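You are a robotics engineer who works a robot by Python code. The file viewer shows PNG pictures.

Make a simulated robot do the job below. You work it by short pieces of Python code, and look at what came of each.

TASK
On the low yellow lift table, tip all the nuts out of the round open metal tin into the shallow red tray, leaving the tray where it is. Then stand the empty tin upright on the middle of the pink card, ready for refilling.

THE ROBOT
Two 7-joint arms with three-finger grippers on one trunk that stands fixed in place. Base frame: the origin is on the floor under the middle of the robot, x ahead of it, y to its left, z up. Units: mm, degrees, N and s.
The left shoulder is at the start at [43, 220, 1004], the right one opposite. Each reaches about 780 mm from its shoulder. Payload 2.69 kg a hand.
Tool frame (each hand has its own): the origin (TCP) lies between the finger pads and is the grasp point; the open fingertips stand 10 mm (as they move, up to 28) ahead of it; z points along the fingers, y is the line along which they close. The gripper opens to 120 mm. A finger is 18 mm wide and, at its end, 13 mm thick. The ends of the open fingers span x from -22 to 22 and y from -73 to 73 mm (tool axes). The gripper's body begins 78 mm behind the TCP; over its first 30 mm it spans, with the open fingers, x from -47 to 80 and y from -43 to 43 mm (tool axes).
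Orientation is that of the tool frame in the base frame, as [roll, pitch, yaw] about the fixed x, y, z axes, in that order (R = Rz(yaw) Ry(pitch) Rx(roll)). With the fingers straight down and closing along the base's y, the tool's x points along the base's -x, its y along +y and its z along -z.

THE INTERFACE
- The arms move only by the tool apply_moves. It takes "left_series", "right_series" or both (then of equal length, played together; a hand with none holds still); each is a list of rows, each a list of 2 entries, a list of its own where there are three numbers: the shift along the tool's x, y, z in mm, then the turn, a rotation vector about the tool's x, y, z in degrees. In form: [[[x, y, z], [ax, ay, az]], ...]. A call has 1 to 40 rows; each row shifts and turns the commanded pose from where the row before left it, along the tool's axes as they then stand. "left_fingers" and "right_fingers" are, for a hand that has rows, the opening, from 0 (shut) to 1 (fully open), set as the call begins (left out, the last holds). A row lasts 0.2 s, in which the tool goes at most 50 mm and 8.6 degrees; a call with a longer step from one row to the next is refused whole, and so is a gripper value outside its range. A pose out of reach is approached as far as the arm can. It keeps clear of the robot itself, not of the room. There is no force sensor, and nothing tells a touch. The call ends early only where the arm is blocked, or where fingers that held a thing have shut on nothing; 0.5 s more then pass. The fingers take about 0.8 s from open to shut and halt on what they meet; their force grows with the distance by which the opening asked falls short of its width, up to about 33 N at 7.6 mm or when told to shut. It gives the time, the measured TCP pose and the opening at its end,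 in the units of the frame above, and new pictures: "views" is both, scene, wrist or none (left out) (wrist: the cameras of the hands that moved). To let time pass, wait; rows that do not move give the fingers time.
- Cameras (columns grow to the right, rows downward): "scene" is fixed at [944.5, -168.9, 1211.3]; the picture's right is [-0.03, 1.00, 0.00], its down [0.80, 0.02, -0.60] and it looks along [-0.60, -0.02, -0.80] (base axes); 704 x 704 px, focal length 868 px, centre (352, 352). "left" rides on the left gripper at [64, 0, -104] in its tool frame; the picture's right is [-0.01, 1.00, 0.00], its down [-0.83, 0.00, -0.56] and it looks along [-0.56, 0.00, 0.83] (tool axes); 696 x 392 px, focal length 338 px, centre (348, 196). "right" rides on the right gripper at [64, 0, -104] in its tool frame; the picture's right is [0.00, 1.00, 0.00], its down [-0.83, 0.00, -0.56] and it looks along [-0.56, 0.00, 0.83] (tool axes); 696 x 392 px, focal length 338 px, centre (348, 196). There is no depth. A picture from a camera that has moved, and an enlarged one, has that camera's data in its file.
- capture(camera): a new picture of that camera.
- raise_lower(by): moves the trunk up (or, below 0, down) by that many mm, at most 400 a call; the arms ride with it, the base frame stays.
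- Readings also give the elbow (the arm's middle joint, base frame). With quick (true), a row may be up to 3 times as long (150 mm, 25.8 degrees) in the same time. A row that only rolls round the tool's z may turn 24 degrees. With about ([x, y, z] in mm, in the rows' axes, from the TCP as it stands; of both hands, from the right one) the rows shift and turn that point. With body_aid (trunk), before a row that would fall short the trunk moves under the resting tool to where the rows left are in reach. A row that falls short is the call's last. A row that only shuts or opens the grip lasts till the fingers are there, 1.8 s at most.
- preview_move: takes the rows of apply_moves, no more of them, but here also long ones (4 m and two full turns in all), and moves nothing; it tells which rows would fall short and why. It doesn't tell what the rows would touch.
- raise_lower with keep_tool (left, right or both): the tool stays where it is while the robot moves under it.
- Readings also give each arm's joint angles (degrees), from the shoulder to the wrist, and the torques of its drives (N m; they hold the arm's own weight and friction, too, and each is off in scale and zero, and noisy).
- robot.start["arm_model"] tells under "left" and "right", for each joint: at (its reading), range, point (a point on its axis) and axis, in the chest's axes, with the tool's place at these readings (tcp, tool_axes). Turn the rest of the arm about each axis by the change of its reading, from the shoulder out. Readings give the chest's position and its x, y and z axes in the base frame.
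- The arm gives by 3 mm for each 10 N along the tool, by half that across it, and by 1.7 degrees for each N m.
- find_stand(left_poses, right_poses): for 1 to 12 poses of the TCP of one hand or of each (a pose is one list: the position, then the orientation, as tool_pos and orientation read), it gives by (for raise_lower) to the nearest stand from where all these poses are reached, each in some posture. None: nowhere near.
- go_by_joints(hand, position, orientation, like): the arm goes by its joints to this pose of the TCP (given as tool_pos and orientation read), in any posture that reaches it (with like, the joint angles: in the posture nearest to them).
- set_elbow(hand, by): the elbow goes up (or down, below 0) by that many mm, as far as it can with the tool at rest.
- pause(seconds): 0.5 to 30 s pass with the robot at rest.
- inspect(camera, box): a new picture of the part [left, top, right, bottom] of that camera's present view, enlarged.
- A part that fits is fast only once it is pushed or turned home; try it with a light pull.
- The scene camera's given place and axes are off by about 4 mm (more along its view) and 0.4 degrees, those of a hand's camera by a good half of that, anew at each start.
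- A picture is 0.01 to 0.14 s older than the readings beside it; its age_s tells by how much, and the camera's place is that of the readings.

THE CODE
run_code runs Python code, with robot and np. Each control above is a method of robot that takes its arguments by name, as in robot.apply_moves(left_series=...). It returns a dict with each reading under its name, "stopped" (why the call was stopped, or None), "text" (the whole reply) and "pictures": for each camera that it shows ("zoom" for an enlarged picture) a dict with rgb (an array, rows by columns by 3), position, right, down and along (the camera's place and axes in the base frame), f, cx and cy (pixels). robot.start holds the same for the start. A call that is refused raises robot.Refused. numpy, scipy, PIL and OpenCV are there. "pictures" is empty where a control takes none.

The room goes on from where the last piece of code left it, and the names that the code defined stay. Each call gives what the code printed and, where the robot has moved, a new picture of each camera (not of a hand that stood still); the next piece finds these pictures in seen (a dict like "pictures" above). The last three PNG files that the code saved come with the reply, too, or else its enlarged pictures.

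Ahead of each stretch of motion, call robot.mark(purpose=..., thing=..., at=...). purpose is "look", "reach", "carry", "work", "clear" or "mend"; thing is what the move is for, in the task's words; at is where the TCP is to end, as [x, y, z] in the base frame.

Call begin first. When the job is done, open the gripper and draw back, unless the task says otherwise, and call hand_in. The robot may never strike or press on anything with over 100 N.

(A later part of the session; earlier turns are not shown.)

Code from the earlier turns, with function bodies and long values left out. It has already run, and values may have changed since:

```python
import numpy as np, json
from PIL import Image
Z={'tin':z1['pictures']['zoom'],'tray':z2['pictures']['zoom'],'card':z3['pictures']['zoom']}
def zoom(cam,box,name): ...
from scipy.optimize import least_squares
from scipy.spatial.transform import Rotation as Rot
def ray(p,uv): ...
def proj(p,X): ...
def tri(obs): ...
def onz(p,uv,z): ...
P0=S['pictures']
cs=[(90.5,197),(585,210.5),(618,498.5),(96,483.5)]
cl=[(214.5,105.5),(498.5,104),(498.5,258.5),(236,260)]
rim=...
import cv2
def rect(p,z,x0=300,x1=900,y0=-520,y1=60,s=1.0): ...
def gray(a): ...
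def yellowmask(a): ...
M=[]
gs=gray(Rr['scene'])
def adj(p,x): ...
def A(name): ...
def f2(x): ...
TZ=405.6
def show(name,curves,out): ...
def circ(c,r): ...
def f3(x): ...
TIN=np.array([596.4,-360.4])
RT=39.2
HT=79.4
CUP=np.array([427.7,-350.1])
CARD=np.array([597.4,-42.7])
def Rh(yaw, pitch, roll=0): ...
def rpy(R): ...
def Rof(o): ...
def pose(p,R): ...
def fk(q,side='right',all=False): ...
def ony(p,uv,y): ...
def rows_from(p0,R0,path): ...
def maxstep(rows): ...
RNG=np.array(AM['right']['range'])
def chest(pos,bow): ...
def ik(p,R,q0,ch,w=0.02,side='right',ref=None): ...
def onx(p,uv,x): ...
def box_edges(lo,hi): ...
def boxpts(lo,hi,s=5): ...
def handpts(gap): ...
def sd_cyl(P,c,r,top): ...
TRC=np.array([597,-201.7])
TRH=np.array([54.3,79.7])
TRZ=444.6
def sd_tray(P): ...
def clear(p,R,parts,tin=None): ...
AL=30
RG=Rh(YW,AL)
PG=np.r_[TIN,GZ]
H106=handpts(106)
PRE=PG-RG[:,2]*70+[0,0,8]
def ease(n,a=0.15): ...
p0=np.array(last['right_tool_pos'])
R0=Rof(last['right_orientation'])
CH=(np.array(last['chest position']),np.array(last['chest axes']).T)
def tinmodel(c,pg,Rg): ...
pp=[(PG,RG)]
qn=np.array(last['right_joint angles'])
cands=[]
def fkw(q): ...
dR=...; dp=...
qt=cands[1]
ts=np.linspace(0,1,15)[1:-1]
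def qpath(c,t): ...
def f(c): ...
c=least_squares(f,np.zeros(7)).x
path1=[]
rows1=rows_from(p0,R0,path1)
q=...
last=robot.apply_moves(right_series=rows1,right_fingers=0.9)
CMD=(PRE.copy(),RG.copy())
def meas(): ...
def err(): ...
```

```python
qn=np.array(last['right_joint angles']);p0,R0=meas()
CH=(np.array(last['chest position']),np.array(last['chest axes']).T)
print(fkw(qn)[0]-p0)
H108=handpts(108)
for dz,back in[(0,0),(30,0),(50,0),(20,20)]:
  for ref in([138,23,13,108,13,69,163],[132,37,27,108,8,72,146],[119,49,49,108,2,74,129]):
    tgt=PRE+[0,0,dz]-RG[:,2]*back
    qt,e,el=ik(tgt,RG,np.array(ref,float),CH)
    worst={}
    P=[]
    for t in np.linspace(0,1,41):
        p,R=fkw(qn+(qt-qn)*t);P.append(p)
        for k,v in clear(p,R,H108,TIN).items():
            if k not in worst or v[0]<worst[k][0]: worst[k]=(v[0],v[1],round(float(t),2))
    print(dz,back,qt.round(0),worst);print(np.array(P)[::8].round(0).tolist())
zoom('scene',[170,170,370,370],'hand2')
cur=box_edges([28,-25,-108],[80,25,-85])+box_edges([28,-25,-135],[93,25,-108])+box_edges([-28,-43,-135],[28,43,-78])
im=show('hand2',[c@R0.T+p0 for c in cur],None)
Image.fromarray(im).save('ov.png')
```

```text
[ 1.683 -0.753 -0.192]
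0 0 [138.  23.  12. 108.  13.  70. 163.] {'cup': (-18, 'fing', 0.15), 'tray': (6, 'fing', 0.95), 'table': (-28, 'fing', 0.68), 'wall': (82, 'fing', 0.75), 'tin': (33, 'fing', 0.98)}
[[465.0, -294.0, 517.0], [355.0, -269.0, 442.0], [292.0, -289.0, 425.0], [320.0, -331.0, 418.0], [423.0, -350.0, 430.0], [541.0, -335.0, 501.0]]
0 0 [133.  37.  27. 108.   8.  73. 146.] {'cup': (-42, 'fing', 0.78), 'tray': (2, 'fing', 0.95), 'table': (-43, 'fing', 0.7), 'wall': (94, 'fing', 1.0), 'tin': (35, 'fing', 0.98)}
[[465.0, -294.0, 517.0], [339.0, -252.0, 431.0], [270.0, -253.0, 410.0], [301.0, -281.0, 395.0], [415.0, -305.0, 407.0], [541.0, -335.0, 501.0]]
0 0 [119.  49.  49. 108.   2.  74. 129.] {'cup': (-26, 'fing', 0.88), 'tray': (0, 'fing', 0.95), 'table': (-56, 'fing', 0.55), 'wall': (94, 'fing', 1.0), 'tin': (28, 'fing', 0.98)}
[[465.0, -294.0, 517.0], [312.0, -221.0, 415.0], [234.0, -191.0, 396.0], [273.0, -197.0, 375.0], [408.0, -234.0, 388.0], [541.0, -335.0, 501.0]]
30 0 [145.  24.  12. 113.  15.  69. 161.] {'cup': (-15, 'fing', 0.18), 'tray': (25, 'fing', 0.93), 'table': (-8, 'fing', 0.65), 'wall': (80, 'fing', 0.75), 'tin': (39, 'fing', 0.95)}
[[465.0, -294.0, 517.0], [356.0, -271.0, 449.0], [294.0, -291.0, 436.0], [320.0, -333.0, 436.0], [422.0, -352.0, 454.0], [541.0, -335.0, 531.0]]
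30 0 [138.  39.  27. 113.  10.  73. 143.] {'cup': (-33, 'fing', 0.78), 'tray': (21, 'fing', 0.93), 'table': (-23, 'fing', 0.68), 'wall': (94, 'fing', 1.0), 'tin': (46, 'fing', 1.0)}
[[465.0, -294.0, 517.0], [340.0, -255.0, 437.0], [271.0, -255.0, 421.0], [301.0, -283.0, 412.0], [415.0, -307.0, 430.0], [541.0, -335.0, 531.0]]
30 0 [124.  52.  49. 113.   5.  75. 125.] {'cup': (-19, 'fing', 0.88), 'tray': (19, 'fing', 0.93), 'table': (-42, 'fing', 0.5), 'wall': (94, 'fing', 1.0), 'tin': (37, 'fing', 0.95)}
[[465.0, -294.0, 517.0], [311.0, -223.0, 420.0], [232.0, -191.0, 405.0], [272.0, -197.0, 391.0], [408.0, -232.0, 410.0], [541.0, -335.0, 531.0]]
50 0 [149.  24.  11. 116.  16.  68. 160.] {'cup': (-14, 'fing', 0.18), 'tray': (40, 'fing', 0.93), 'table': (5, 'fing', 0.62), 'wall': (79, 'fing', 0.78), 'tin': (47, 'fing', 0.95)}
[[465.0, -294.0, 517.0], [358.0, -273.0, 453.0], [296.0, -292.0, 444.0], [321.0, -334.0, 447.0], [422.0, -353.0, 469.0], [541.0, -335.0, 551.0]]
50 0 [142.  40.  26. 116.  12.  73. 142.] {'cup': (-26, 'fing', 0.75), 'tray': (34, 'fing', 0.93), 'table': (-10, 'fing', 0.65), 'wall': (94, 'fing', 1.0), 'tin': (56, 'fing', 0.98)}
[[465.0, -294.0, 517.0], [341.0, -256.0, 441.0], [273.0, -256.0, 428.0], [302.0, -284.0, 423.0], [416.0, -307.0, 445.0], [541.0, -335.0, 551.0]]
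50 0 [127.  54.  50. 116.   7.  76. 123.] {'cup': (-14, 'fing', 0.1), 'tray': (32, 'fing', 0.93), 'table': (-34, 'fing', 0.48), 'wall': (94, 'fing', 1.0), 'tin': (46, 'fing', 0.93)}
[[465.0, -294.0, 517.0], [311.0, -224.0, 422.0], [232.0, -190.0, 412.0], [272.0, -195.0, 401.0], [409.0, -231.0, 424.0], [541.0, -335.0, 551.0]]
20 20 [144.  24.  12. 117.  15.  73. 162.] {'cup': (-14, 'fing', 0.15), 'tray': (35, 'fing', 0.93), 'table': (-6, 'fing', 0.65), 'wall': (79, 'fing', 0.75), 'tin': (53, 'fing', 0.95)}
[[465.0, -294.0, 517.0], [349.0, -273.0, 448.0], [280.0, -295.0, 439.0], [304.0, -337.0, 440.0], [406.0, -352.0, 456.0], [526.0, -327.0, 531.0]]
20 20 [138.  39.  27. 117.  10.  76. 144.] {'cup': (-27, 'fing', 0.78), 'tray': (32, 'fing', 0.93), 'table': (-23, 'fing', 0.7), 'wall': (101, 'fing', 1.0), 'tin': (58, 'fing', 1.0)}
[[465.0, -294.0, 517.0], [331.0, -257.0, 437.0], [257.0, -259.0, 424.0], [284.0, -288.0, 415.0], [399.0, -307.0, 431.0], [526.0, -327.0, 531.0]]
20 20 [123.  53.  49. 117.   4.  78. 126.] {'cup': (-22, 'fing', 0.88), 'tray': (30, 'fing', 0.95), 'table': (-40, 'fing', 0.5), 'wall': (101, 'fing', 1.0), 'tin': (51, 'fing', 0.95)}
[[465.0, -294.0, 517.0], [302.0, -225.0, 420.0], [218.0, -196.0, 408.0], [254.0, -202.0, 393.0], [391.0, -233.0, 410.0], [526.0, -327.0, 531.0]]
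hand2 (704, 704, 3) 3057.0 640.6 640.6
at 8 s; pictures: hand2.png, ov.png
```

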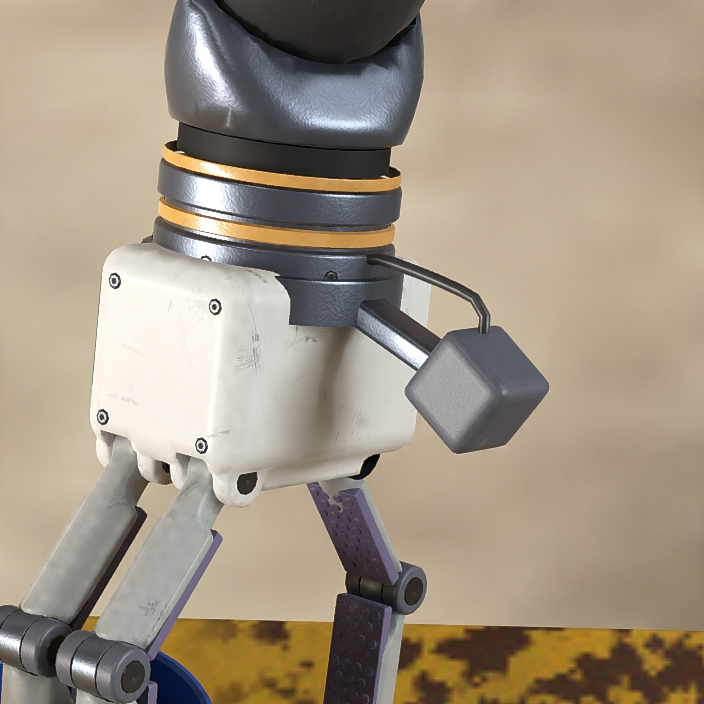

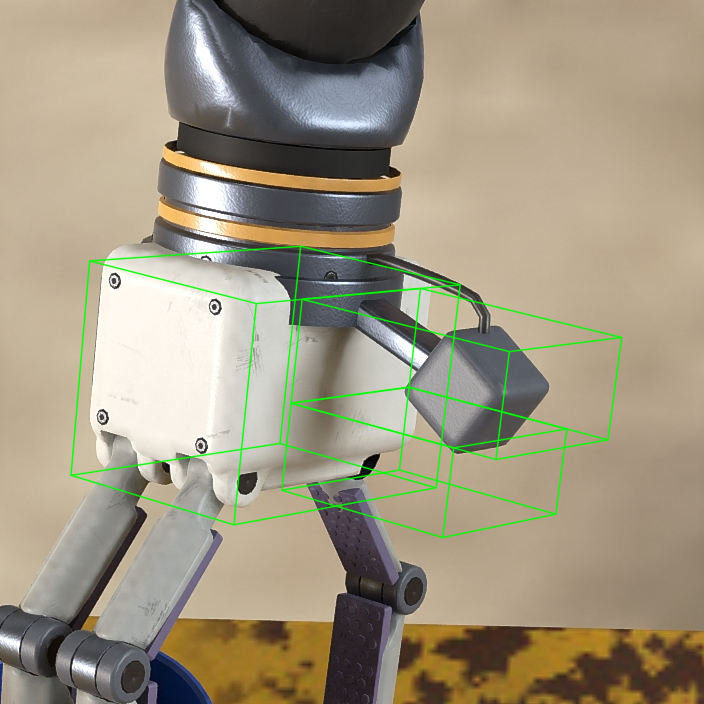

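```python
from scipy.optimize import minimize
_hp=handpts
def handpts(gap):
    d=_hp(gap)
    Rc=Rot.from_euler('y',-34,degrees=True).as_matrix()
    d['cam']=np.vstack([boxpts([-14,-14,-28],[14,14,2])@Rc.T+[64,0,-104],boxpts([28,-8,-142],[72,8,-110])])
    return d
H108=handpts(108);HC=handpts(78)
HP=np.vstack([v[::7] for v in H108.values()])
def cl_fast(p,R):
    P=HP@R.T+p
    return min(sd_cyl(P,CUP,44.7,465).min(),sd_tray(P).min(),P[:,2].min()-TZ,P[:,1].min()+499,sd_cyl(P,TIN,RT,TZ+HT).min())
PRE2=PG-RG[:,2]*80+[0,0,25]
def seg(qa,qb,n=9):
    out=[fkw(qa+(qb-qa)*t) for t in np.linspace(0,1,n)]
    return np.array([o[0] for o in out]),np.array([cl_fast(*o) for o in out])
best=[]
for ref in([138,23,13,108,13,69,158],[132,37,27,108,8,72,146]):
    qt,e,el=ik(PRE2,RG,np.array(ref,float),CH)
    def f(qm):
        P1,c1=seg(qn,qm);P2,c2=seg(qm,qt)
        P=np.vstack([P1,P2[1:]]);c=np.r_[c1[1:],c2[1:-1]]
        return np.r_[np.diff(P,axis=0).ravel(),3*np.maximum(0,50-c),0.2*(qm[6]-(qn[6]+qt[6])/2)]
    s=least_squares(f,[164,0,-10,110,90,0,50],bounds=(RNG[:,0]+4,RNG[:,1]-4),diff_step=1e-3,max_nfev=40)
    qm=s.x;P1,c1=seg(qn,qm,13);P2,c2=seg(qm,qt,13)
    print(qm.round(0),qt.round(0));print(P1[::2].round(0).tolist(),c1.round(0));print(P2[::2].round(0).tolist(),c2.round(0));best.append((qm,qt))
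```

```text
[166. -17.   1. 104. 121.  25.  37.] [142.  26.  13. 114.  14.  71. 160.]
[[465.0, -294.0, 517.0], [460.0, -272.0, 501.0], [458.0, -255.0, 495.0], [461.0, -244.0, 500.0], [471.0, -240.0, 516.0], [489.0, -240.0, 542.0], [513.0, -243.0, 580.0]] [ 33.  48.  51.  46.  45.  47.  51.  59.  70.  82.  91.  96. 102.]
[[513.0, -243.0, 580.0], [498.0, -281.0, 563.0], [495.0, -312.0, 549.0], [501.0, -333.0, 537.0], [512.0, -342.0, 527.0], [524.0, -340.0, 521.0], [534.0, -331.0, 523.0]] [102.  96.  85.  69.  57.  49.  49.  48.  42.  39.  38.  43.  49.]
[166. -19.  11. 102. 129.  45.  -8.] [137.  39.  27. 114.   9.  75. 145.]
[[465.0, -294.0, 517.0], [453.0, -268.0, 494.0], [442.0, -246.0, 485.0], [437.0, -231.0, 491.0], [439.0, -222.0, 509.0], [449.0, -218.0, 541.0], [466.0, -214.0, 586.0]] [ 33.  46.  47.  43.  45.  49.  55.  64.  72.  82.  97. 116. 132.]
[[466.0, -214.0, 586.0], [471.0, -250.0, 572.0], [483.0, -278.0, 554.0], [499.0, -298.0, 536.0], [514.0, -312.0, 522.0], [527.0, -322.0, 516.0], [534.0, -331.0, 523.0]] [132. 114.  95.  77.  62.  50.  47.  50.  37.  32.  33.  46.  49.]
at 8 s; pictures: none, as the robot has not moved
```

```python
qt,e,el=ik(PRE2,RG,np.array([136,34,23,113,10,73,150.]),CH)
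lo=RNG[:,0]+5;hi=RNG[:,1]-5;lo[1]=-8
def f(qm):
    P1,c1=seg(qn,qm);P2,c2=seg(qm,qt)
    P=np.vstack([P1,P2[1:]]);c=np.r_[c1[1:],c2[1:-1]]
    return np.r_[np.diff(P,axis=0).ravel(),3*np.maximum(0,55-c),0.6*(qm[6]-(qn[6]+qt[6])/2)]
s=least_squares(f,[164,-5,0,104,115,20,50],bounds=(lo,hi),diff_step=1e-3,max_nfev=50)
qm=s.x;P1,c1=seg(qn,qm,13);P2,c2=seg(qm,qt,13)
print(qm.round(1),qt.round(1));print(P1[::2].round(0).tolist(),c1.round(0));print(P2[::2].round(0).tolist(),c2.round(0))
pm,Rm=fkw(qm);print(pm,Rm[:,2],rpy(Rm))
# tolerance: other elbow swivels for the same mid pose
for d in(-10,10,20):
    q2,e,el=ik(pm,Rm,qm+[0,d,d*0.7,0,0,0,0],CH);print(d,q2.round(0),seg(qn,q2,13)[1].round(0))
# distance to the left hand
LP=np.vstack(list(handpts(120).values()))[::9]@Rof(last['left_orientation']).T+last['left_tool_pos']
from scipy.spatial import cKDTree
kd=cKDTree(LP)
print([round(kd.query(HP@fkw(q)[1].T+fkw(q)[0])[0].min()) for q in(qn,(qn+qm)/2,qm,(qm+qt)/2)])
```

```text
[165.   -7.9   9.9  95.8 120.4  40.3  10.5] [138.8  35.   22.5 113.8  10.8  73.7 149.1]
[[465.0, -294.0, 517.0], [459.0, -269.0, 493.0], [458.0, -248.0, 486.0], [465.0, -235.0, 493.0], [480.0, -229.0, 514.0], [504.0, -230.0, 550.0], [532.0, -235.0, 600.0]] [ 33.  47.  47.  45.  47.  51.  56.  61.  72.  82.  95. 108. 122.]
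[[532.0, -235.0, 600.0], [522.0, -277.0, 579.0], [520.0, -309.0, 561.0], [522.0, -330.0, 543.0], [528.0, -339.0, 529.0], [532.0, -339.0, 521.0], [534.0, -331.0, 523.0]] [122. 110.  97.  81.  68.  61.  52.  45.  38.  36.  38.  43.  49.]
[ 532.483 -234.808  600.414] [ 0.239 -0.477 -0.846] [np.float64(150.17969221584522), np.float64(12.826294015563096), np.float64(47.79108888319935)]
-10 [165. -10.   7.  96. 125.  38.   8.] [ 33.  46.  51.  49.  50.  54.  59.  66.  74.  82.  96. 108. 122.]
10 [164.  -5.  13.  96. 116.  43.  13.] [ 33.  49.  42.  39.  41.  47.  51.  57.  66.  83.  94. 108. 122.]
20 [164.  -2.  16.  96. 111.  47.  15.] [ 33.  50.  37.  33.  35.  42.  49.  52.  62.  77.  93. 109. 122.]
[213, 125, 35, 121]
at 8 s; pictures: none, as the robot has not moved
```

```python
def left_cl(q):
    T,RR,pts=fk(q,all=True);pts=pts@CH[1].T+CH[0];T=CH[1]@T+CH[0]
    L=np.vstack([np.linspace(pts[3],pts[5],10),np.linspace(pts[5],T,8)])
    return kd.query(L)[0].min()-48
print(left_cl(qn),left_cl(qm))
lo[1]=-12
res=[]
for init in([164,-5,0,104,115,20,50],[164,10,0,110,60,15,80],[164,10,-10,115,150,5,20],[164,10,0,115,30,-20,100]):
    def f(qm):
        P1,c1=seg(qn,qm);P2,c2=seg(qm,qt)
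        P=np.vstack([P1,P2[1:]]);c=np.r_[c1[1:],c2[1:-1]]
        lc=np.array([left_cl(q) for q in((qn+qm)/2,qm)])
        return np.r_[np.diff(P,axis=0).ravel(),3*np.maximum(0,55-c),0.6*(qm[6]-(qn[6]+qt[6])/2),3*np.maximum(0,75-lc)]
    s=least_squares(f,init,bounds=(lo,hi),diff_step=1e-3,max_nfev=40)
    qm=s.x;P1,c1=seg(qn,qm,13);P2,c2=seg(qm,qt,13);res.append((s.cost,qm))
    print(round(s.cost),qm.round(1),left_cl(qm));print(P1[::2].round(0).tolist(),c1.round(0));print(P2[::2].round(0).tolist(),c2.round(0))
```

```text
89.05389293155784 29.008118082018655
11354 [165.  -10.6   2.2 109.4 107.4  12.1  13.6] 72.90723456457188
[[465.0, -294.0, 517.0], [454.0, -266.0, 498.0], [446.0, -244.0, 490.0], [444.0, -229.0, 492.0], [451.0, -221.0, 502.0], [468.0, -218.0, 520.0], [496.0, -219.0, 548.0]] [ 33.  49.  50.  46.  48.  51.  57.  62.  65.  71.  78.  91. 104.]
[[496.0, -219.0, 548.0], [478.0, -249.0, 525.0], [474.0, -275.0, 509.0], [483.0, -295.0, 499.0], [499.0, -309.0, 496.0], [518.0, -320.0, 503.0], [534.0, -331.0, 523.0]] [104.  88.  78.  67.  58.  52.  49.  46.  37.  26.  26.  41.  49.]
12899 [164.9  -0.7   3.1  97.9 127.1  19.2  42.6] 96.76512930523424
[[465.0, -294.0, 517.0], [468.0, -277.0, 501.0], [476.0, -261.0, 497.0], [488.0, -249.0, 502.0], [505.0, -242.0, 518.0], [527.0, -242.0, 543.0], [552.0, -249.0, 579.0]] [33. 47. 52. 48. 47. 50. 53. 54. 56. 61. 70. 81. 97.]
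[[552.0, -249.0, 579.0], [514.0, -284.0, 545.0], [495.0, -316.0, 523.0], [492.0, -339.0, 510.0], [503.0, -349.0, 503.0], [519.0, -345.0, 506.0], [534.0, -331.0, 523.0]] [97. 85. 71. 62. 55. 47. 42. 36. 33. 29. 32. 39. 49.]
32753 [165.  -10.5  -9.2 125.3 139.7  11.4  24.6] 140.19528955145248
[[465.0, -294.0, 517.0], [444.0, -296.0, 506.0], [422.0, -297.0, 500.0], [401.0, -298.0, 501.0], [381.0, -301.0, 507.0], [364.0, -306.0, 518.0], [351.0, -313.0, 534.0]] [33. 36. 40. 44. 40. 38. 38. 40. 44. 48. 54. 62. 71.]
[[351.0, -313.0, 534.0], [329.0, -320.0, 515.0], [337.0, -332.0, 499.0], [371.0, -340.0, 484.0], [423.0, -340.0, 476.0], [482.0, -334.0, 488.0], [534.0, -331.0, 523.0]] [71. 62. 58. 54. 47. 40. 34. 14.  9. 20. 22. 32. 49.]
12671 [164.9   0.7   6.1 115.9  52.1  -2.7  23.1] 107.09831155826944
[[465.0, -294.0, 517.0], [435.0, -246.0, 490.0], [407.0, -209.0, 482.0], [388.0, -186.0, 485.0], [387.0, -176.0, 494.0], [407.0, -171.0, 508.0], [447.0, -163.0, 531.0]] [33. 51. 44. 47. 51. 56. 61. 66. 71. 77. 82. 82. 90.]
[[447.0, -163.0, 531.0], [462.0, -187.0, 513.0], [481.0, -211.0, 501.0], [499.0, -236.0, 495.0], [516.0, -263.0, 497.0], [529.0, -295.0, 507.0], [534.0, -331.0, 523.0]] [90. 80. 73. 67. 60. 54. 50. 44. 35. 30. 31. 43. 49.]
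at 8 s; pictures: none, as the robot has not moved
```

```python
qm=np.array([165,-5,2.6,103.6,113,18,32.])
PRE2=PG-RG[:,2]*80+[0,0,32]
qt,e,el=ik(PRE2,RG,np.array([136,34,23,113,10,73,150.]),CH)
P1,c1=seg(qn,qm,13);P2,c2=seg(qm,qt,13);print(c1.round(0),c2.round(0),left_cl(qm))
pm,Rm=fkw(qm)
assert c1[1:].min()>40 and left_cl(qm)>65
robot.mark(purpose='mend',thing='round open metal tin',at=[float(v) for v in pm])
last=robot.go_by_joints(hand='right',position=[float(v) for v in pm],orientation=[float(v) for v in rpy(Rm)],like=[float(v) for v in qm]);print(last['text'])
```

```text
[33. 48. 48. 43. 43. 45. 50. 57. 67. 71. 74. 83. 94.] [94. 86. 75. 67. 54. 46. 45. 40. 32. 32. 36. 49. 52.] 82.6131638285035
time_s: 10.2
left_tool_pos: [468.4, 20.7, 787.0]
left_orientation: [-180.0, 0.0, 180.0]
left_finger_gap: 120.2
left_joint angles: [169.7, 6.3, 57.9, 78.3, -41.7, -79.8, 54.6]
left_joint torques: [9.23, 1.34, 4.5, -4.18, -0.14, 0.07, -0.03]
left_elbow: [294.5, 226.7, 1031.5]
right_tool_pos: [528.7, -243.6, 568.2]
right_orientation: [155.5, -5.1, 38.2]
right_finger_gap: 108.1
right_joint angles: [164.1, -3.5, 4.0, 103.2, 108.7, 19.7, 35.2]
right_joint torques: [20.78, -0.44, -0.34, -3.81, -0.31, 0.19, -0.09]
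right_elbow: [322.4, -203.1, 998.5]
trunk travel left (down, up): [-212.0, 226.0]
chest position: [57.9, -0.1, 855.1]
chest axes: [[0.8063, 0.0, -0.5916], [0.0, 1.0, 0.0], [0.5916, 0.0, 0.8063]]
at 10 s; pictures: scene, right
```

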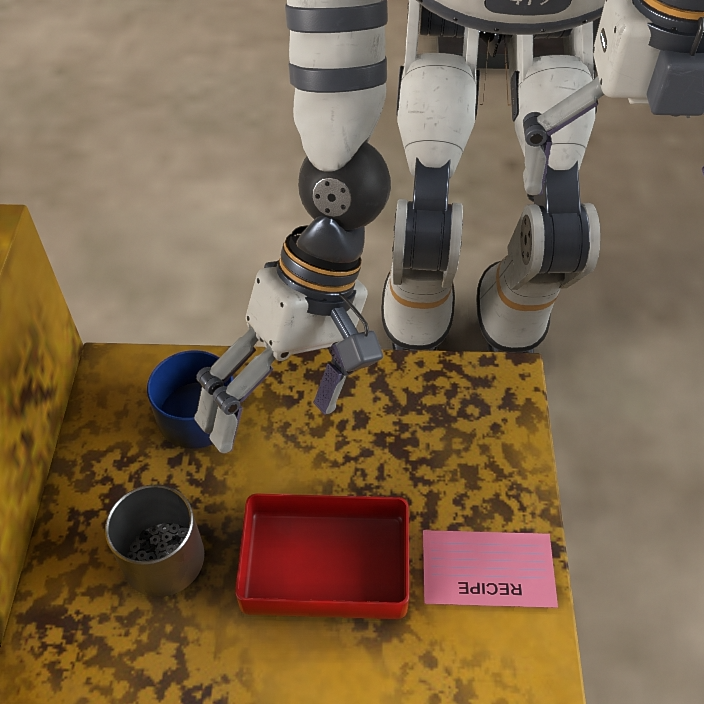

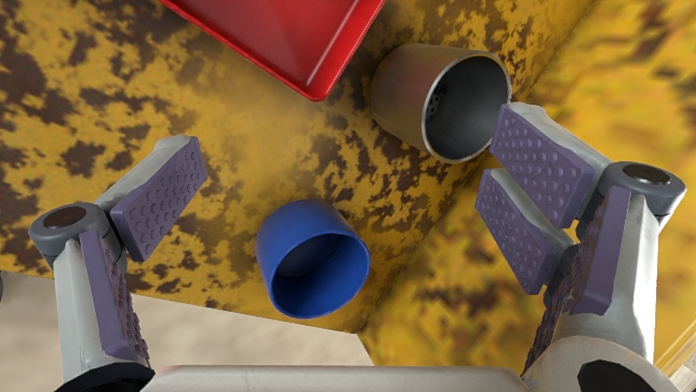

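```python
qn=np.array(last['right_joint angles']);CH=(np.array(last['chest position']),np.array(last['chest axes']).T)
Z['r_mid']=seen['right']
qt,e,el=ik(PRE2,RG,np.array([136,34,23,113,10,73,150.]),CH)
P2,c2=seg(qn,qt,17);print(P2[::2].round(0).tolist(),c2.round(0),qt)
assert c2.min()>28
robot.mark(purpose='reach',thing='round open metal tin',at=[float(v) for v in PG])
last=robot.go_by_joints(hand='right',position=[float(v) for v in PRE2],orientation=[float(v) for v in rpy(RG)],like=[float(v) for v in qt]);print(last['text'])
CMD=(PRE2.copy(),RG.copy());err()
```

```text
[[528.0, -245.0, 567.0], [510.0, -268.0, 547.0], [500.0, -289.0, 533.0], [497.0, -307.0, 522.0], [499.0, -319.0, 514.0], [506.0, -327.0, 510.0], [516.0, -331.0, 511.0], [526.0, -332.0, 517.0], [534.0, -331.0, 530.0]] [93. 87. 81. 73. 68. 61. 54. 51. 47. 40. 34. 32. 32. 35. 44. 50. 52.] [139.614  35.137  22.435 114.149  11.225  73.394 148.645]
time_s: 12.7
left_tool_pos: [468.4, 20.6, 786.7]
left_orientation: [-180.0, 0.0, 180.0]
left_finger_gap: 120.2
left_joint angles: [169.8, 6.3, 58.0, 78.2, -41.7, -79.9, 54.6]
left_joint torques: [9.43, 1.34, 4.5, -4.18, -0.09, 0.0, -0.08]
left_elbow: [298.3, 229.0, 1035.7]
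right_tool_pos: [533.6, -331.7, 530.8]
right_orientation: [-179.7, -60.0, -25.2]
right_finger_gap: 108.1
right_joint angles: [138.4, 37.7, 25.1, 114.3, 10.3, 73.9, 145.8]
right_joint torques: [19.22, -2.35, 4.94, -0.91, -0.59, 0.73, -0.19]
right_elbow: [313.4, -387.6, 870.4]
trunk travel left (down, up): [-212.0, 226.0]
chest position: [58.6, -0.4, 855.1]
chest axes: [[0.8057, 0.0, -0.5924], [0.0, 1.0, 0.0], [0.5924, 0.0, 0.8057]]
err [-0.009 -0.58   0.8  ] [ 0.136 -0.064  0.06 ]
at 13 s; pictures: scene, right
```

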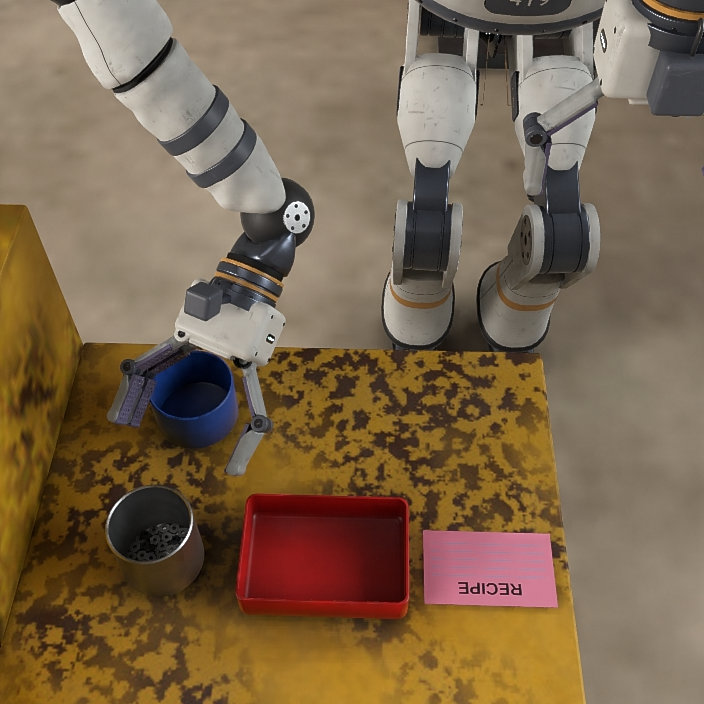

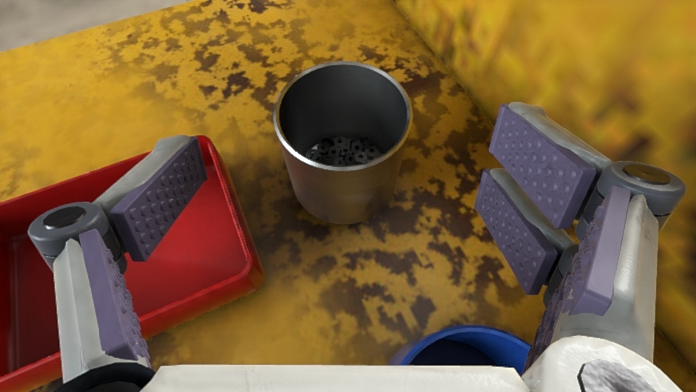

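```python
Z['r_pre']=seen['right']
zoom('right',[190,50,500,230],'r_pre_z')
def edge_pts(p,c,r,n=48,w=5.0):
    # strongest radial edge near the predicted outer rim
    g=cv2.GaussianBlur(p['rgb'].astype(np.float32),(0,0),0.8)
    return g
def drawraw(p,curves):
    im=p['rgb'].copy()
    for c in curves:
        cv2.polylines(im,[np.round(proj(p,c)*16).astype(np.int32)],False,(0,255,0),1,cv2.LINE_AA,4)
    return im
def trayc(z=TRZ): return np.array([[*(TRC+TRH*s),z] for s in([1,1],[1,-1],[-1,-1],[-1,1],[1,1])])
cur=[circ([*TIN,485],39.5),circ([*TIN,TZ],38.5),trayc(),circ([*CUP,464.7],44.6)]
Image.fromarray(np.vstack([drawraw(Z['r_pre_z'],cur),drawraw(Z['r_mid'],cur)])).resize((1044,1176)).save('ov.png')
Image.fromarray(Z['r_mid']['rgb'][20:190,340:540]).resize((1000,850),Image.BICUBIC).save('mid.png')
```

```text
r_pre_z (392, 696, 3) 736.9 354.5 318.0
at 13 s; pictures: r_pre_z.png, ov.png, mid.png
```

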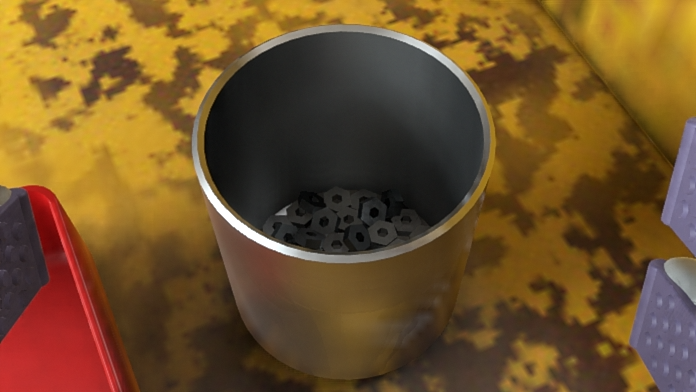

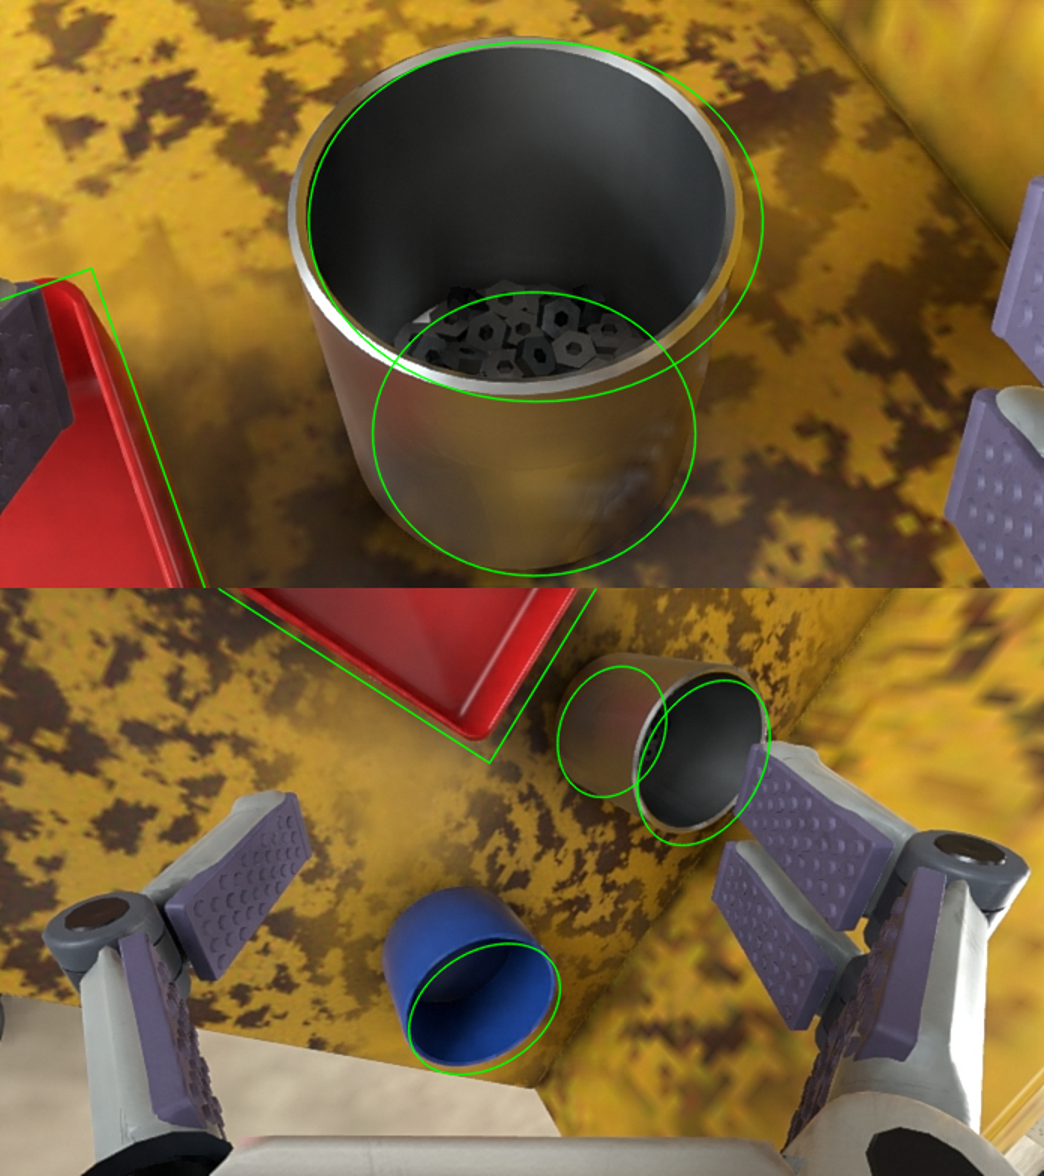

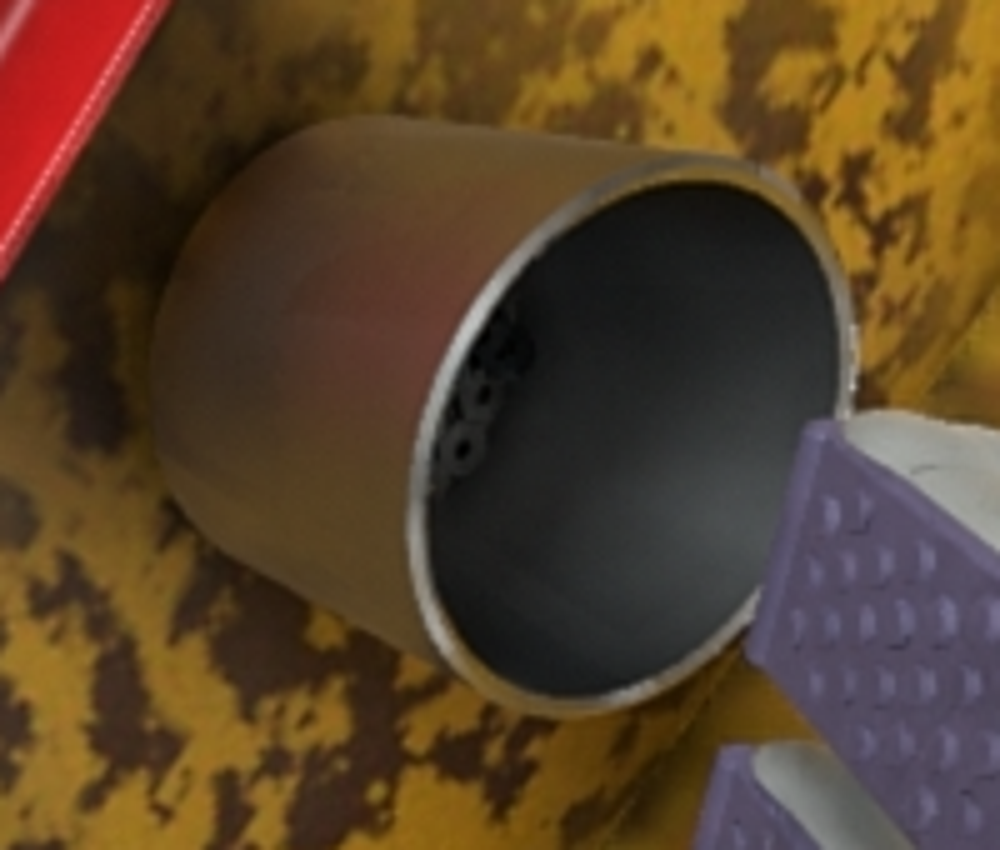

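```python
def adjc(p,x):
    # offsets in the camera's own axes
    Cm=np.stack([p['right'],p['down'],p['along']],1)
    return adj(p,np.r_[Cm@x[:3],Cm@x[3:6]])
rim2=dict(rim)
rim2['r_pre_z']=[(192.5,143),(345,24.5),(495.5,143),(345,263)]
rim2['r_mid']=[(340+a/5-.4,20+b/5-.4) for a,b in[(408,515),(690,156),(860,350),(565,716),(500,268)]]
# texture matches of the two close views against the scene
M2=[]
for k in('r_mid','r_pre'):
    g=gray(rect(Z[k],404));n=0
    for i in range(50,420,14):
        for j in range(45,540,14):
            h=15;m=14
            t=gs[i-h:i+h,j-h:j+h];w=g[i-h-m:i+h+m,j-h-m:j+h+m]
            X=300+i;Y=-520+j
            if t.min()<5 or w.min()<5 or t.std()<8: continue
            if (505<X<665 and -445<Y<40) or (X<485 and -435<Y<-295): continue
            c=cv2.matchTemplate(w,t,cv2.TM_CCOEFF_NORMED);_,mx,_,(a,b)=cv2.minMaxLoc(c)
            if mx<0.88 or a in(0,2*m) or b in (0,2*m): continue
            da=0.5*(c[b,a-1]-c[b,a+1])/(c[b,a-1]-2*c[b,a]+c[b,a+1]);db=0.5*(c[b-1,a]-c[b+1,a])/(c[b-1,a]-2*c[b,a]+c[b+1,a])
            M2.append((k,proj(P0['scene'],[X,Y,404]),proj(Z[k],[X+b+db-m,Y+a+da-m,404])));n+=1
    print(k,n)
def cam(name,x):
    p=Z[name] if name in Z else P0[name]
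    return adjc(p,x[6:12] if name.startswith('r') else x[12:18] if name.startswith('l') else x[0:6])
def f(x):
    C={k:cam(k,x) for k in['scene','right','left','card','l_card','r_pre']+list(rim2)};z=x[18];r=[]
    for k,a,b in M: r+=list((onz(C['scene'],a,z)-onz(C['right' if k=='r' else 'left'],b,z))[:2]/2.5)
    for k,a,b in M2: r+=list((onz(C['scene'],a,z)-onz(C[k],b,z))[:2]/2.5)
    for a,b in zip(cs,cl): r+=list((onz(C['card'],a,z+0.6)-onz(C['l_card'],b,z+0.6))[:2]/0.8)
    for k,pts in rim2.items():
        for uv in pts: r.append((np.hypot(*(onz(C[k],uv,x[21])[:2]-x[19:21]))-x[22])/0.7)
    r+=list(x[0:3]/4)+list(x[3:6]/0.3)+list(x[6:9]/2)+list(x[9:12]/0.17)+list(x[12:15]/2)+list(x[15:18]/0.17)
    return np.array(r)
s=least_squares(f,np.r_[np.zeros(18),405,597,-360,485,39.3],loss='soft_l1');B2=s.x;print(B2,np.std(s.fun[:-18]))
print(np.sqrt(np.diag(np.linalg.inv(s.jac.T@s.jac)))[18:])
A=lambda n:cam(n,B2)
card=np.array([onz(A('card'),a,B2[18]+.6) for a in cs]);print(card.mean(0),[np.linalg.norm(card[i]-card[(i+1)%4]) for i in range(4)])
print(least_squares(f3,[420,-350,470,42]).x)
for z in(442,444,446):
    print(z,np.round([onz(A('tray'),(350,151),z)[0],onz(A('r_tin'),(600,123),z)[0],onz(A('tray'),(350,511),z)[0],onz(A('r_tin'),(600,296),z)[0],onz(A('tray'),(69,320),z)[1],onz(A('tray'),(633,320),z)[1]],1))
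```

```text
r_mid 104
r_pre 50
[   2.36     6.187   -2.018    0.102    0.183   -0.033    0.875    1.114
    4.123    0.079    0.103   -0.014    1.028   -1.332   -0.896    0.13
   -0.039   -0.057  400.352  600.189 -359.261  480.048   39.937] 0.3543589216607482
[0.584 0.541 0.499 0.593 0.193]
[600.818 -39.137 400.952] [np.float64(127.3877001704382), np.float64(76.21064159813594), np.float64(127.40692782416029), np.float64(76.18556786456175)]
[ 430.65  -348.609  459.522   44.874]
442 [ 547.3  544.   656.1  653.2 -279.2 -119.8]
444 [ 548.3  542.5  656.9  651.1 -278.9 -119.9]
446 [ 549.4  540.9  657.6  649.  -278.6 -120. ]
at 13 s; pictures: none, as the robot has not moved
```

```python
TZ=400.4;TIN=np.array([600.2,-359.4]);RT=40;HT=79.8;CARD=np.array([600.6,-39.4]);TRC=np.array([600.6,-199.6]);TRH=np.array([55,80.]);TRZ=440.3;CUP=np.array([430.6,-349])
def clear(p,R,parts,tin=None):
    out={}
    for k,L in parts.items():
        P=L@R.T+p
        ds={'cup':sd_cyl(P,CUP,45,460).min(),'tray':sd_tray(P).min(),'table':P[:,2].min()-TZ,'wall':P[:,1].min()+498}
        if tin is not None: ds['tin']=sd_cyl(P,tin,RT,TZ+HT).min()
        for o,d in ds.items():
            if o not in out or d<out[o][0]: out[o]=(int(round(d)),k)
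    return out
GZ=453.5;PG=np.r_[TIN,GZ]
path2=[]
for t in ease(8,0.4):
    ctrl=PG-RG[:,2]*45+[0,0,4]
    path2.append(((1-t)**2*CMD[0]+2*t*(1-t)*ctrl+t*t*PG,RG))
for p,R in path2: print(p.round(0),clear(p,R,H108,TIN))
def run(path,fingers=None,views=None):
    global last,CMD
    rows=rows_from(*CMD,path);kw={}
    if fingers is not None: kw['right_fingers']=fingers
    if views: kw['views']=views
    last=robot.apply_moves(right_series=rows,**kw)
    CMD=(np.array(path[-1][0],float),path[-1][1])
    print('\n'.join(l for l in last['text'].split('\n') if not l.startswith('left')));print('stopped',last['stopped']);err()
robot.mark(purpose='reach',thing='round open metal tin',at=[float(v) for v in PG])
run(path2)
```

```text
[ 537. -332.  525.] {'cup': (56, 'fing'), 'tray': (70, 'fing'), 'table': (98, 'fing'), 'wall': (95, 'fing'), 'tin': (50, 'fing')}
[ 544. -335.  514.] {'cup': (50, 'fing'), 'tray': (59, 'fing'), 'table': (88, 'fing'), 'wall': (93, 'fing'), 'tin': (40, 'fing')}
[ 554. -339.  500.] {'cup': (42, 'fing'), 'tray': (45, 'fing'), 'table': (74, 'fing'), 'wall': (88, 'fing'), 'tin': (28, 'fing')}
[ 566. -344.  486.] {'cup': (28, 'body'), 'tray': (32, 'fing'), 'table': (60, 'fing'), 'wall': (84, 'fing'), 'tin': (18, 'fing')}
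[ 578. -349.  473.] {'cup': (19, 'body'), 'tray': (22, 'fing'), 'table': (47, 'fing'), 'wall': (78, 'fing'), 'tin': (14, 'fing')}
[ 589. -354.  463.] {'cup': (16, 'body'), 'tray': (18, 'fing'), 'table': (36, 'fing'), 'wall': (73, 'fing'), 'tin': (14, 'fing')}
[ 596. -358.  456.] {'cup': (15, 'body'), 'tray': (17, 'fing'), 'table': (30, 'fing'), 'wall': (70, 'fing'), 'tin': (10, 'fing')}
[ 600. -359.  454.] {'cup': (15, 'body'), 'tray': (17, 'fing'), 'table': (27, 'fing'), 'wall': (68, 'fing'), 'tin': (6, 'fing')}
time_s: 14.7
right_tool_pos: [602.4, -357.5, 454.2]
right_orientation: [-180.0, -59.9, -24.9]
right_finger_gap: 108.1
right_joint angles: [122.6, 30.4, 28.2, 83.6, 8.6, 57.3, 149.1]
right_joint torques: [20.97, -0.53, 4.17, -2.39, -0.44, 0.76, -0.17]
right_elbow: [328.2, -357.7, 804.3]
right joints allow a turn about the tool's z of: [100.0, -360.0]
trunk travel left (down, up): [-212.0, 226.0]
chest position: [58.5, -0.1, 856.3]
chest axes: [[0.8069, 0.0, -0.5907], [0.0, 1.0, 0.0], [0.5907, 0.0, 0.8069]]
stopped None
err [2.2 1.9 0.7] [0.042 0.091 0.1  ]
at 15 s; pictures: scene, right
```

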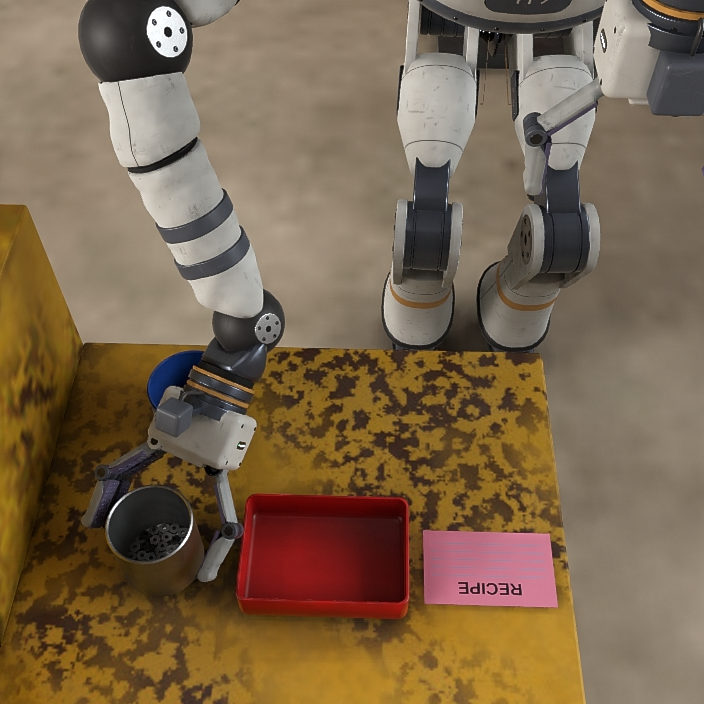

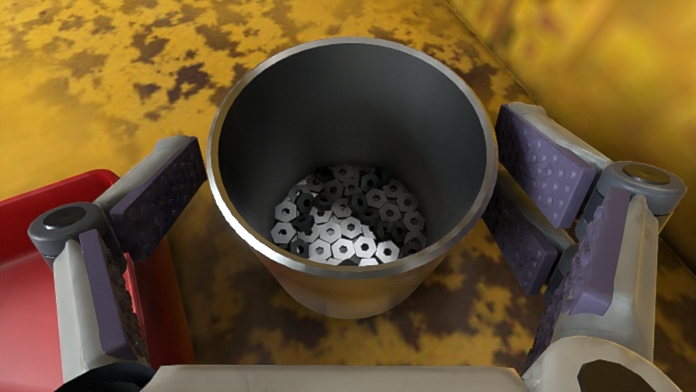

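```python
Z['r_g0']=seen['right']
pc=CMD[0]+RG[:,1]*2.0
run([(pc,RG)]*5,fingers=0.0)
zoom('scene',[60,420,280,640],'grip')
```

```text
time_s: 16.2
right_tool_pos: [601.0, -361.6, 454.1]
right_orientation: [-179.9, -59.9, -24.8]
right_finger_gap: 79.2
right_joint angles: [122.7, 30.8, 28.0, 83.7, 8.2, 57.2, 149.2]
right_joint torques: [21.75, 0.3, 3.92, -2.08, -0.52, 0.77, -0.1]
right_elbow: [330.4, -358.9, 803.9]
right joints allow a turn about the tool's z of: [100.0, -360.0]
trunk travel left (down, up): [-212.0, 226.0]
chest position: [58.5, -0.1, 856.3]
chest axes: [[0.8069, 0.0, -0.5907], [0.0, 1.0, 0.0], [0.5907, 0.0, 0.8069]]
stopped None
err [ 1.645 -0.387  0.6  ] [0.088 0.07  0.287]
grip (704, 704, 3) 2779.1 934.4 -217.6
at 16 s; pictures: scene, right, grip.png
```

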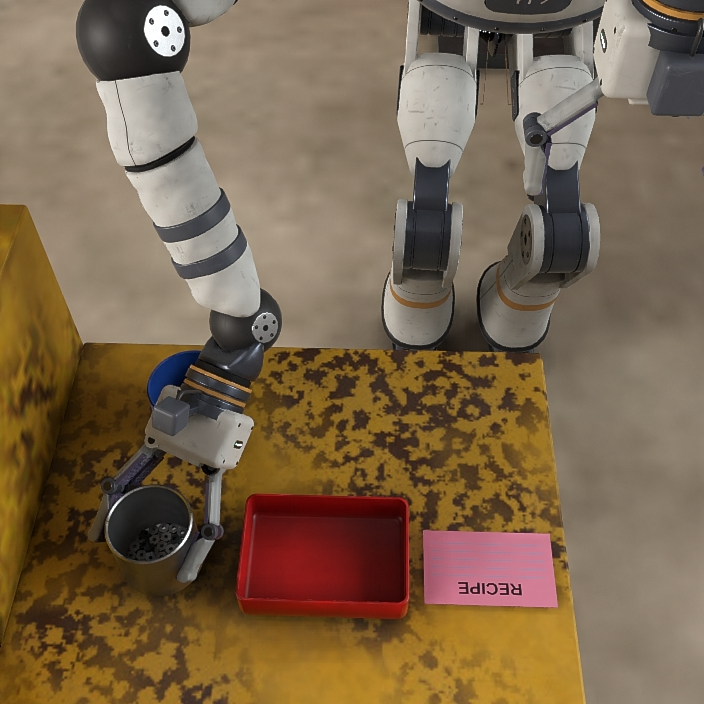

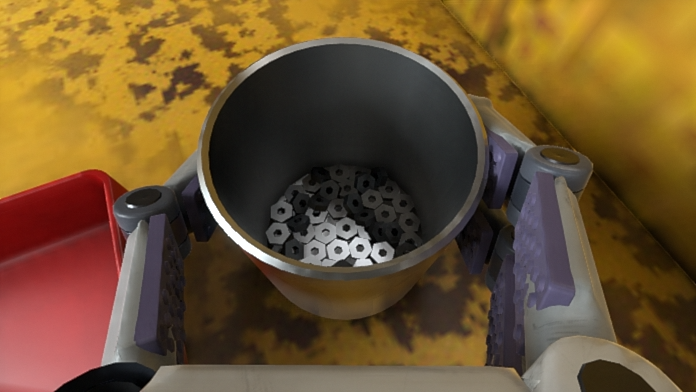

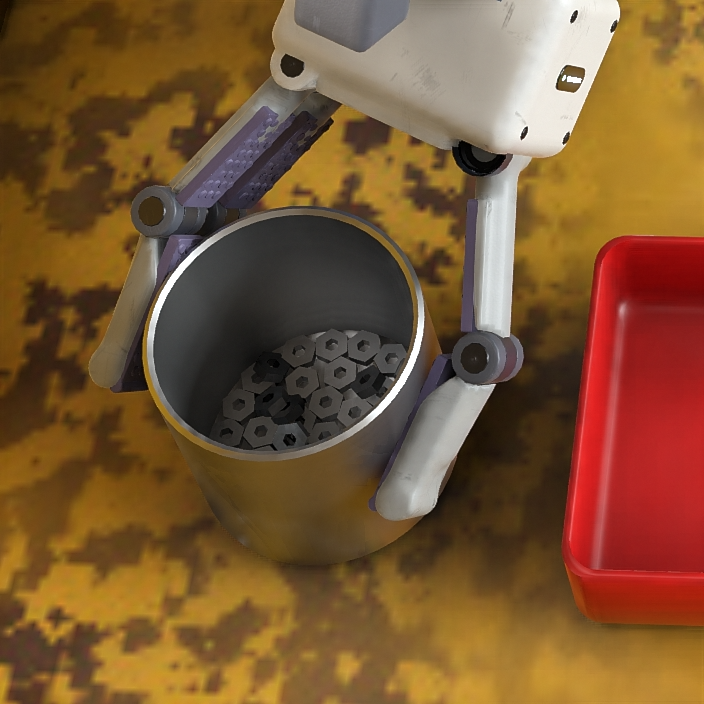

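```python
from scipy.interpolate import PchipInterpolator as PI, CubicSpline
Z['r_g']=seen['right']
pg,Rg=meas();PGm,RGm=pg.copy(),Rg.copy()
TINg=np.array([600.5,-360.6])
TL,RIML,UL=tinmodel(TINg,pg,Rg)
HC=handpts(80);parts=dict(HC);parts['tin']=TL
def info(p,R):
    u=R@UL;rw=RIML@R.T+p;lip=rw[rw[:,2].argmin()]
    return round(np.degrees(np.arccos(np.clip(u[2],-1,1)))),round(np.degrees(np.arctan2(u[1],u[0]))),lip.round(0)
YP=-22
beta=PI([0,60,105,135,165],[30,29,26,21,12])
for rho in(40,60,70,80,90,100,110,120,130,140,150,160,165):
    R=Rh(YP,float(beta(rho)),-rho);u=R@UL;rimw=RIML@R.T;lip=rimw[rimw[:,2].argmin()]
    az=u[:2]/np.linalg.norm(u[:2]);xy=TRC+[2,0]-az*20-lip[:2]
    for z in np.arange(460,560):
        c=clear(np.r_[xy,z],R,parts)
        if c['tray'][0]>=10 and c['table'][0]>=25:break
    print(rho,np.r_[xy,z].round(0),info(np.r_[xy,z],R),c['tray'],c['table'])
```

```text
40 [ 590. -267.  514.] (35, 79, array([ 599., -219.,  512.])) (10, 'tin') (46, 'tin')
60 [ 598. -265.  515.] (52, 85, array([ 601., -220.,  499.])) (10, 'tin') (50, 'tin')
70 [ 600. -262.  508.] (60, 88, array([ 602., -220.,  486.])) (10, 'tin') (46, 'tin')
80 [ 606. -259.  503.] (68, 92, array([ 603., -220.,  475.])) (10, 'tin') (45, 'fing')
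90 [ 609. -254.  498.] (77, 95, array([ 604., -220.,  465.])) (10, 'tin') (40, 'fing')
100 [ 611. -248.  493.] (85, 99, array([ 606., -219.,  455.])) (10, 'tin') (35, 'fing')
110 [ 613. -242.  498.] (93, 104, array([ 607., -219.,  457.])) (10, 'fing') (40, 'fing')
120 [ 614. -236.  495.] (101, 108, array([ 609., -219.,  451.])) (10, 'fing') (39, 'fing')
130 [ 615. -228.  489.] (109, 113, array([ 611., -218.,  443.])) (10, 'fing') (37, 'fing')
140 [ 616. -221.  481.] (117, 119, array([ 612., -217.,  434.])) (10, 'fing') (33, 'tin')
150 [ 614. -215.  476.] (125, 126, array([ 614., -216.,  429.])) (10, 'fing') (28, 'cam')
160 [ 611. -209.  485.] (132, 135, array([ 617., -214.,  438.])) (19, 'tin') (25, 'cam')
165 [ 611. -206.  490.] (136, 139, array([ 618., -213.,  444.])) (22, 'cam') (25, 'cam')
at 16 s; pictures: none, as the robot has not moved
```

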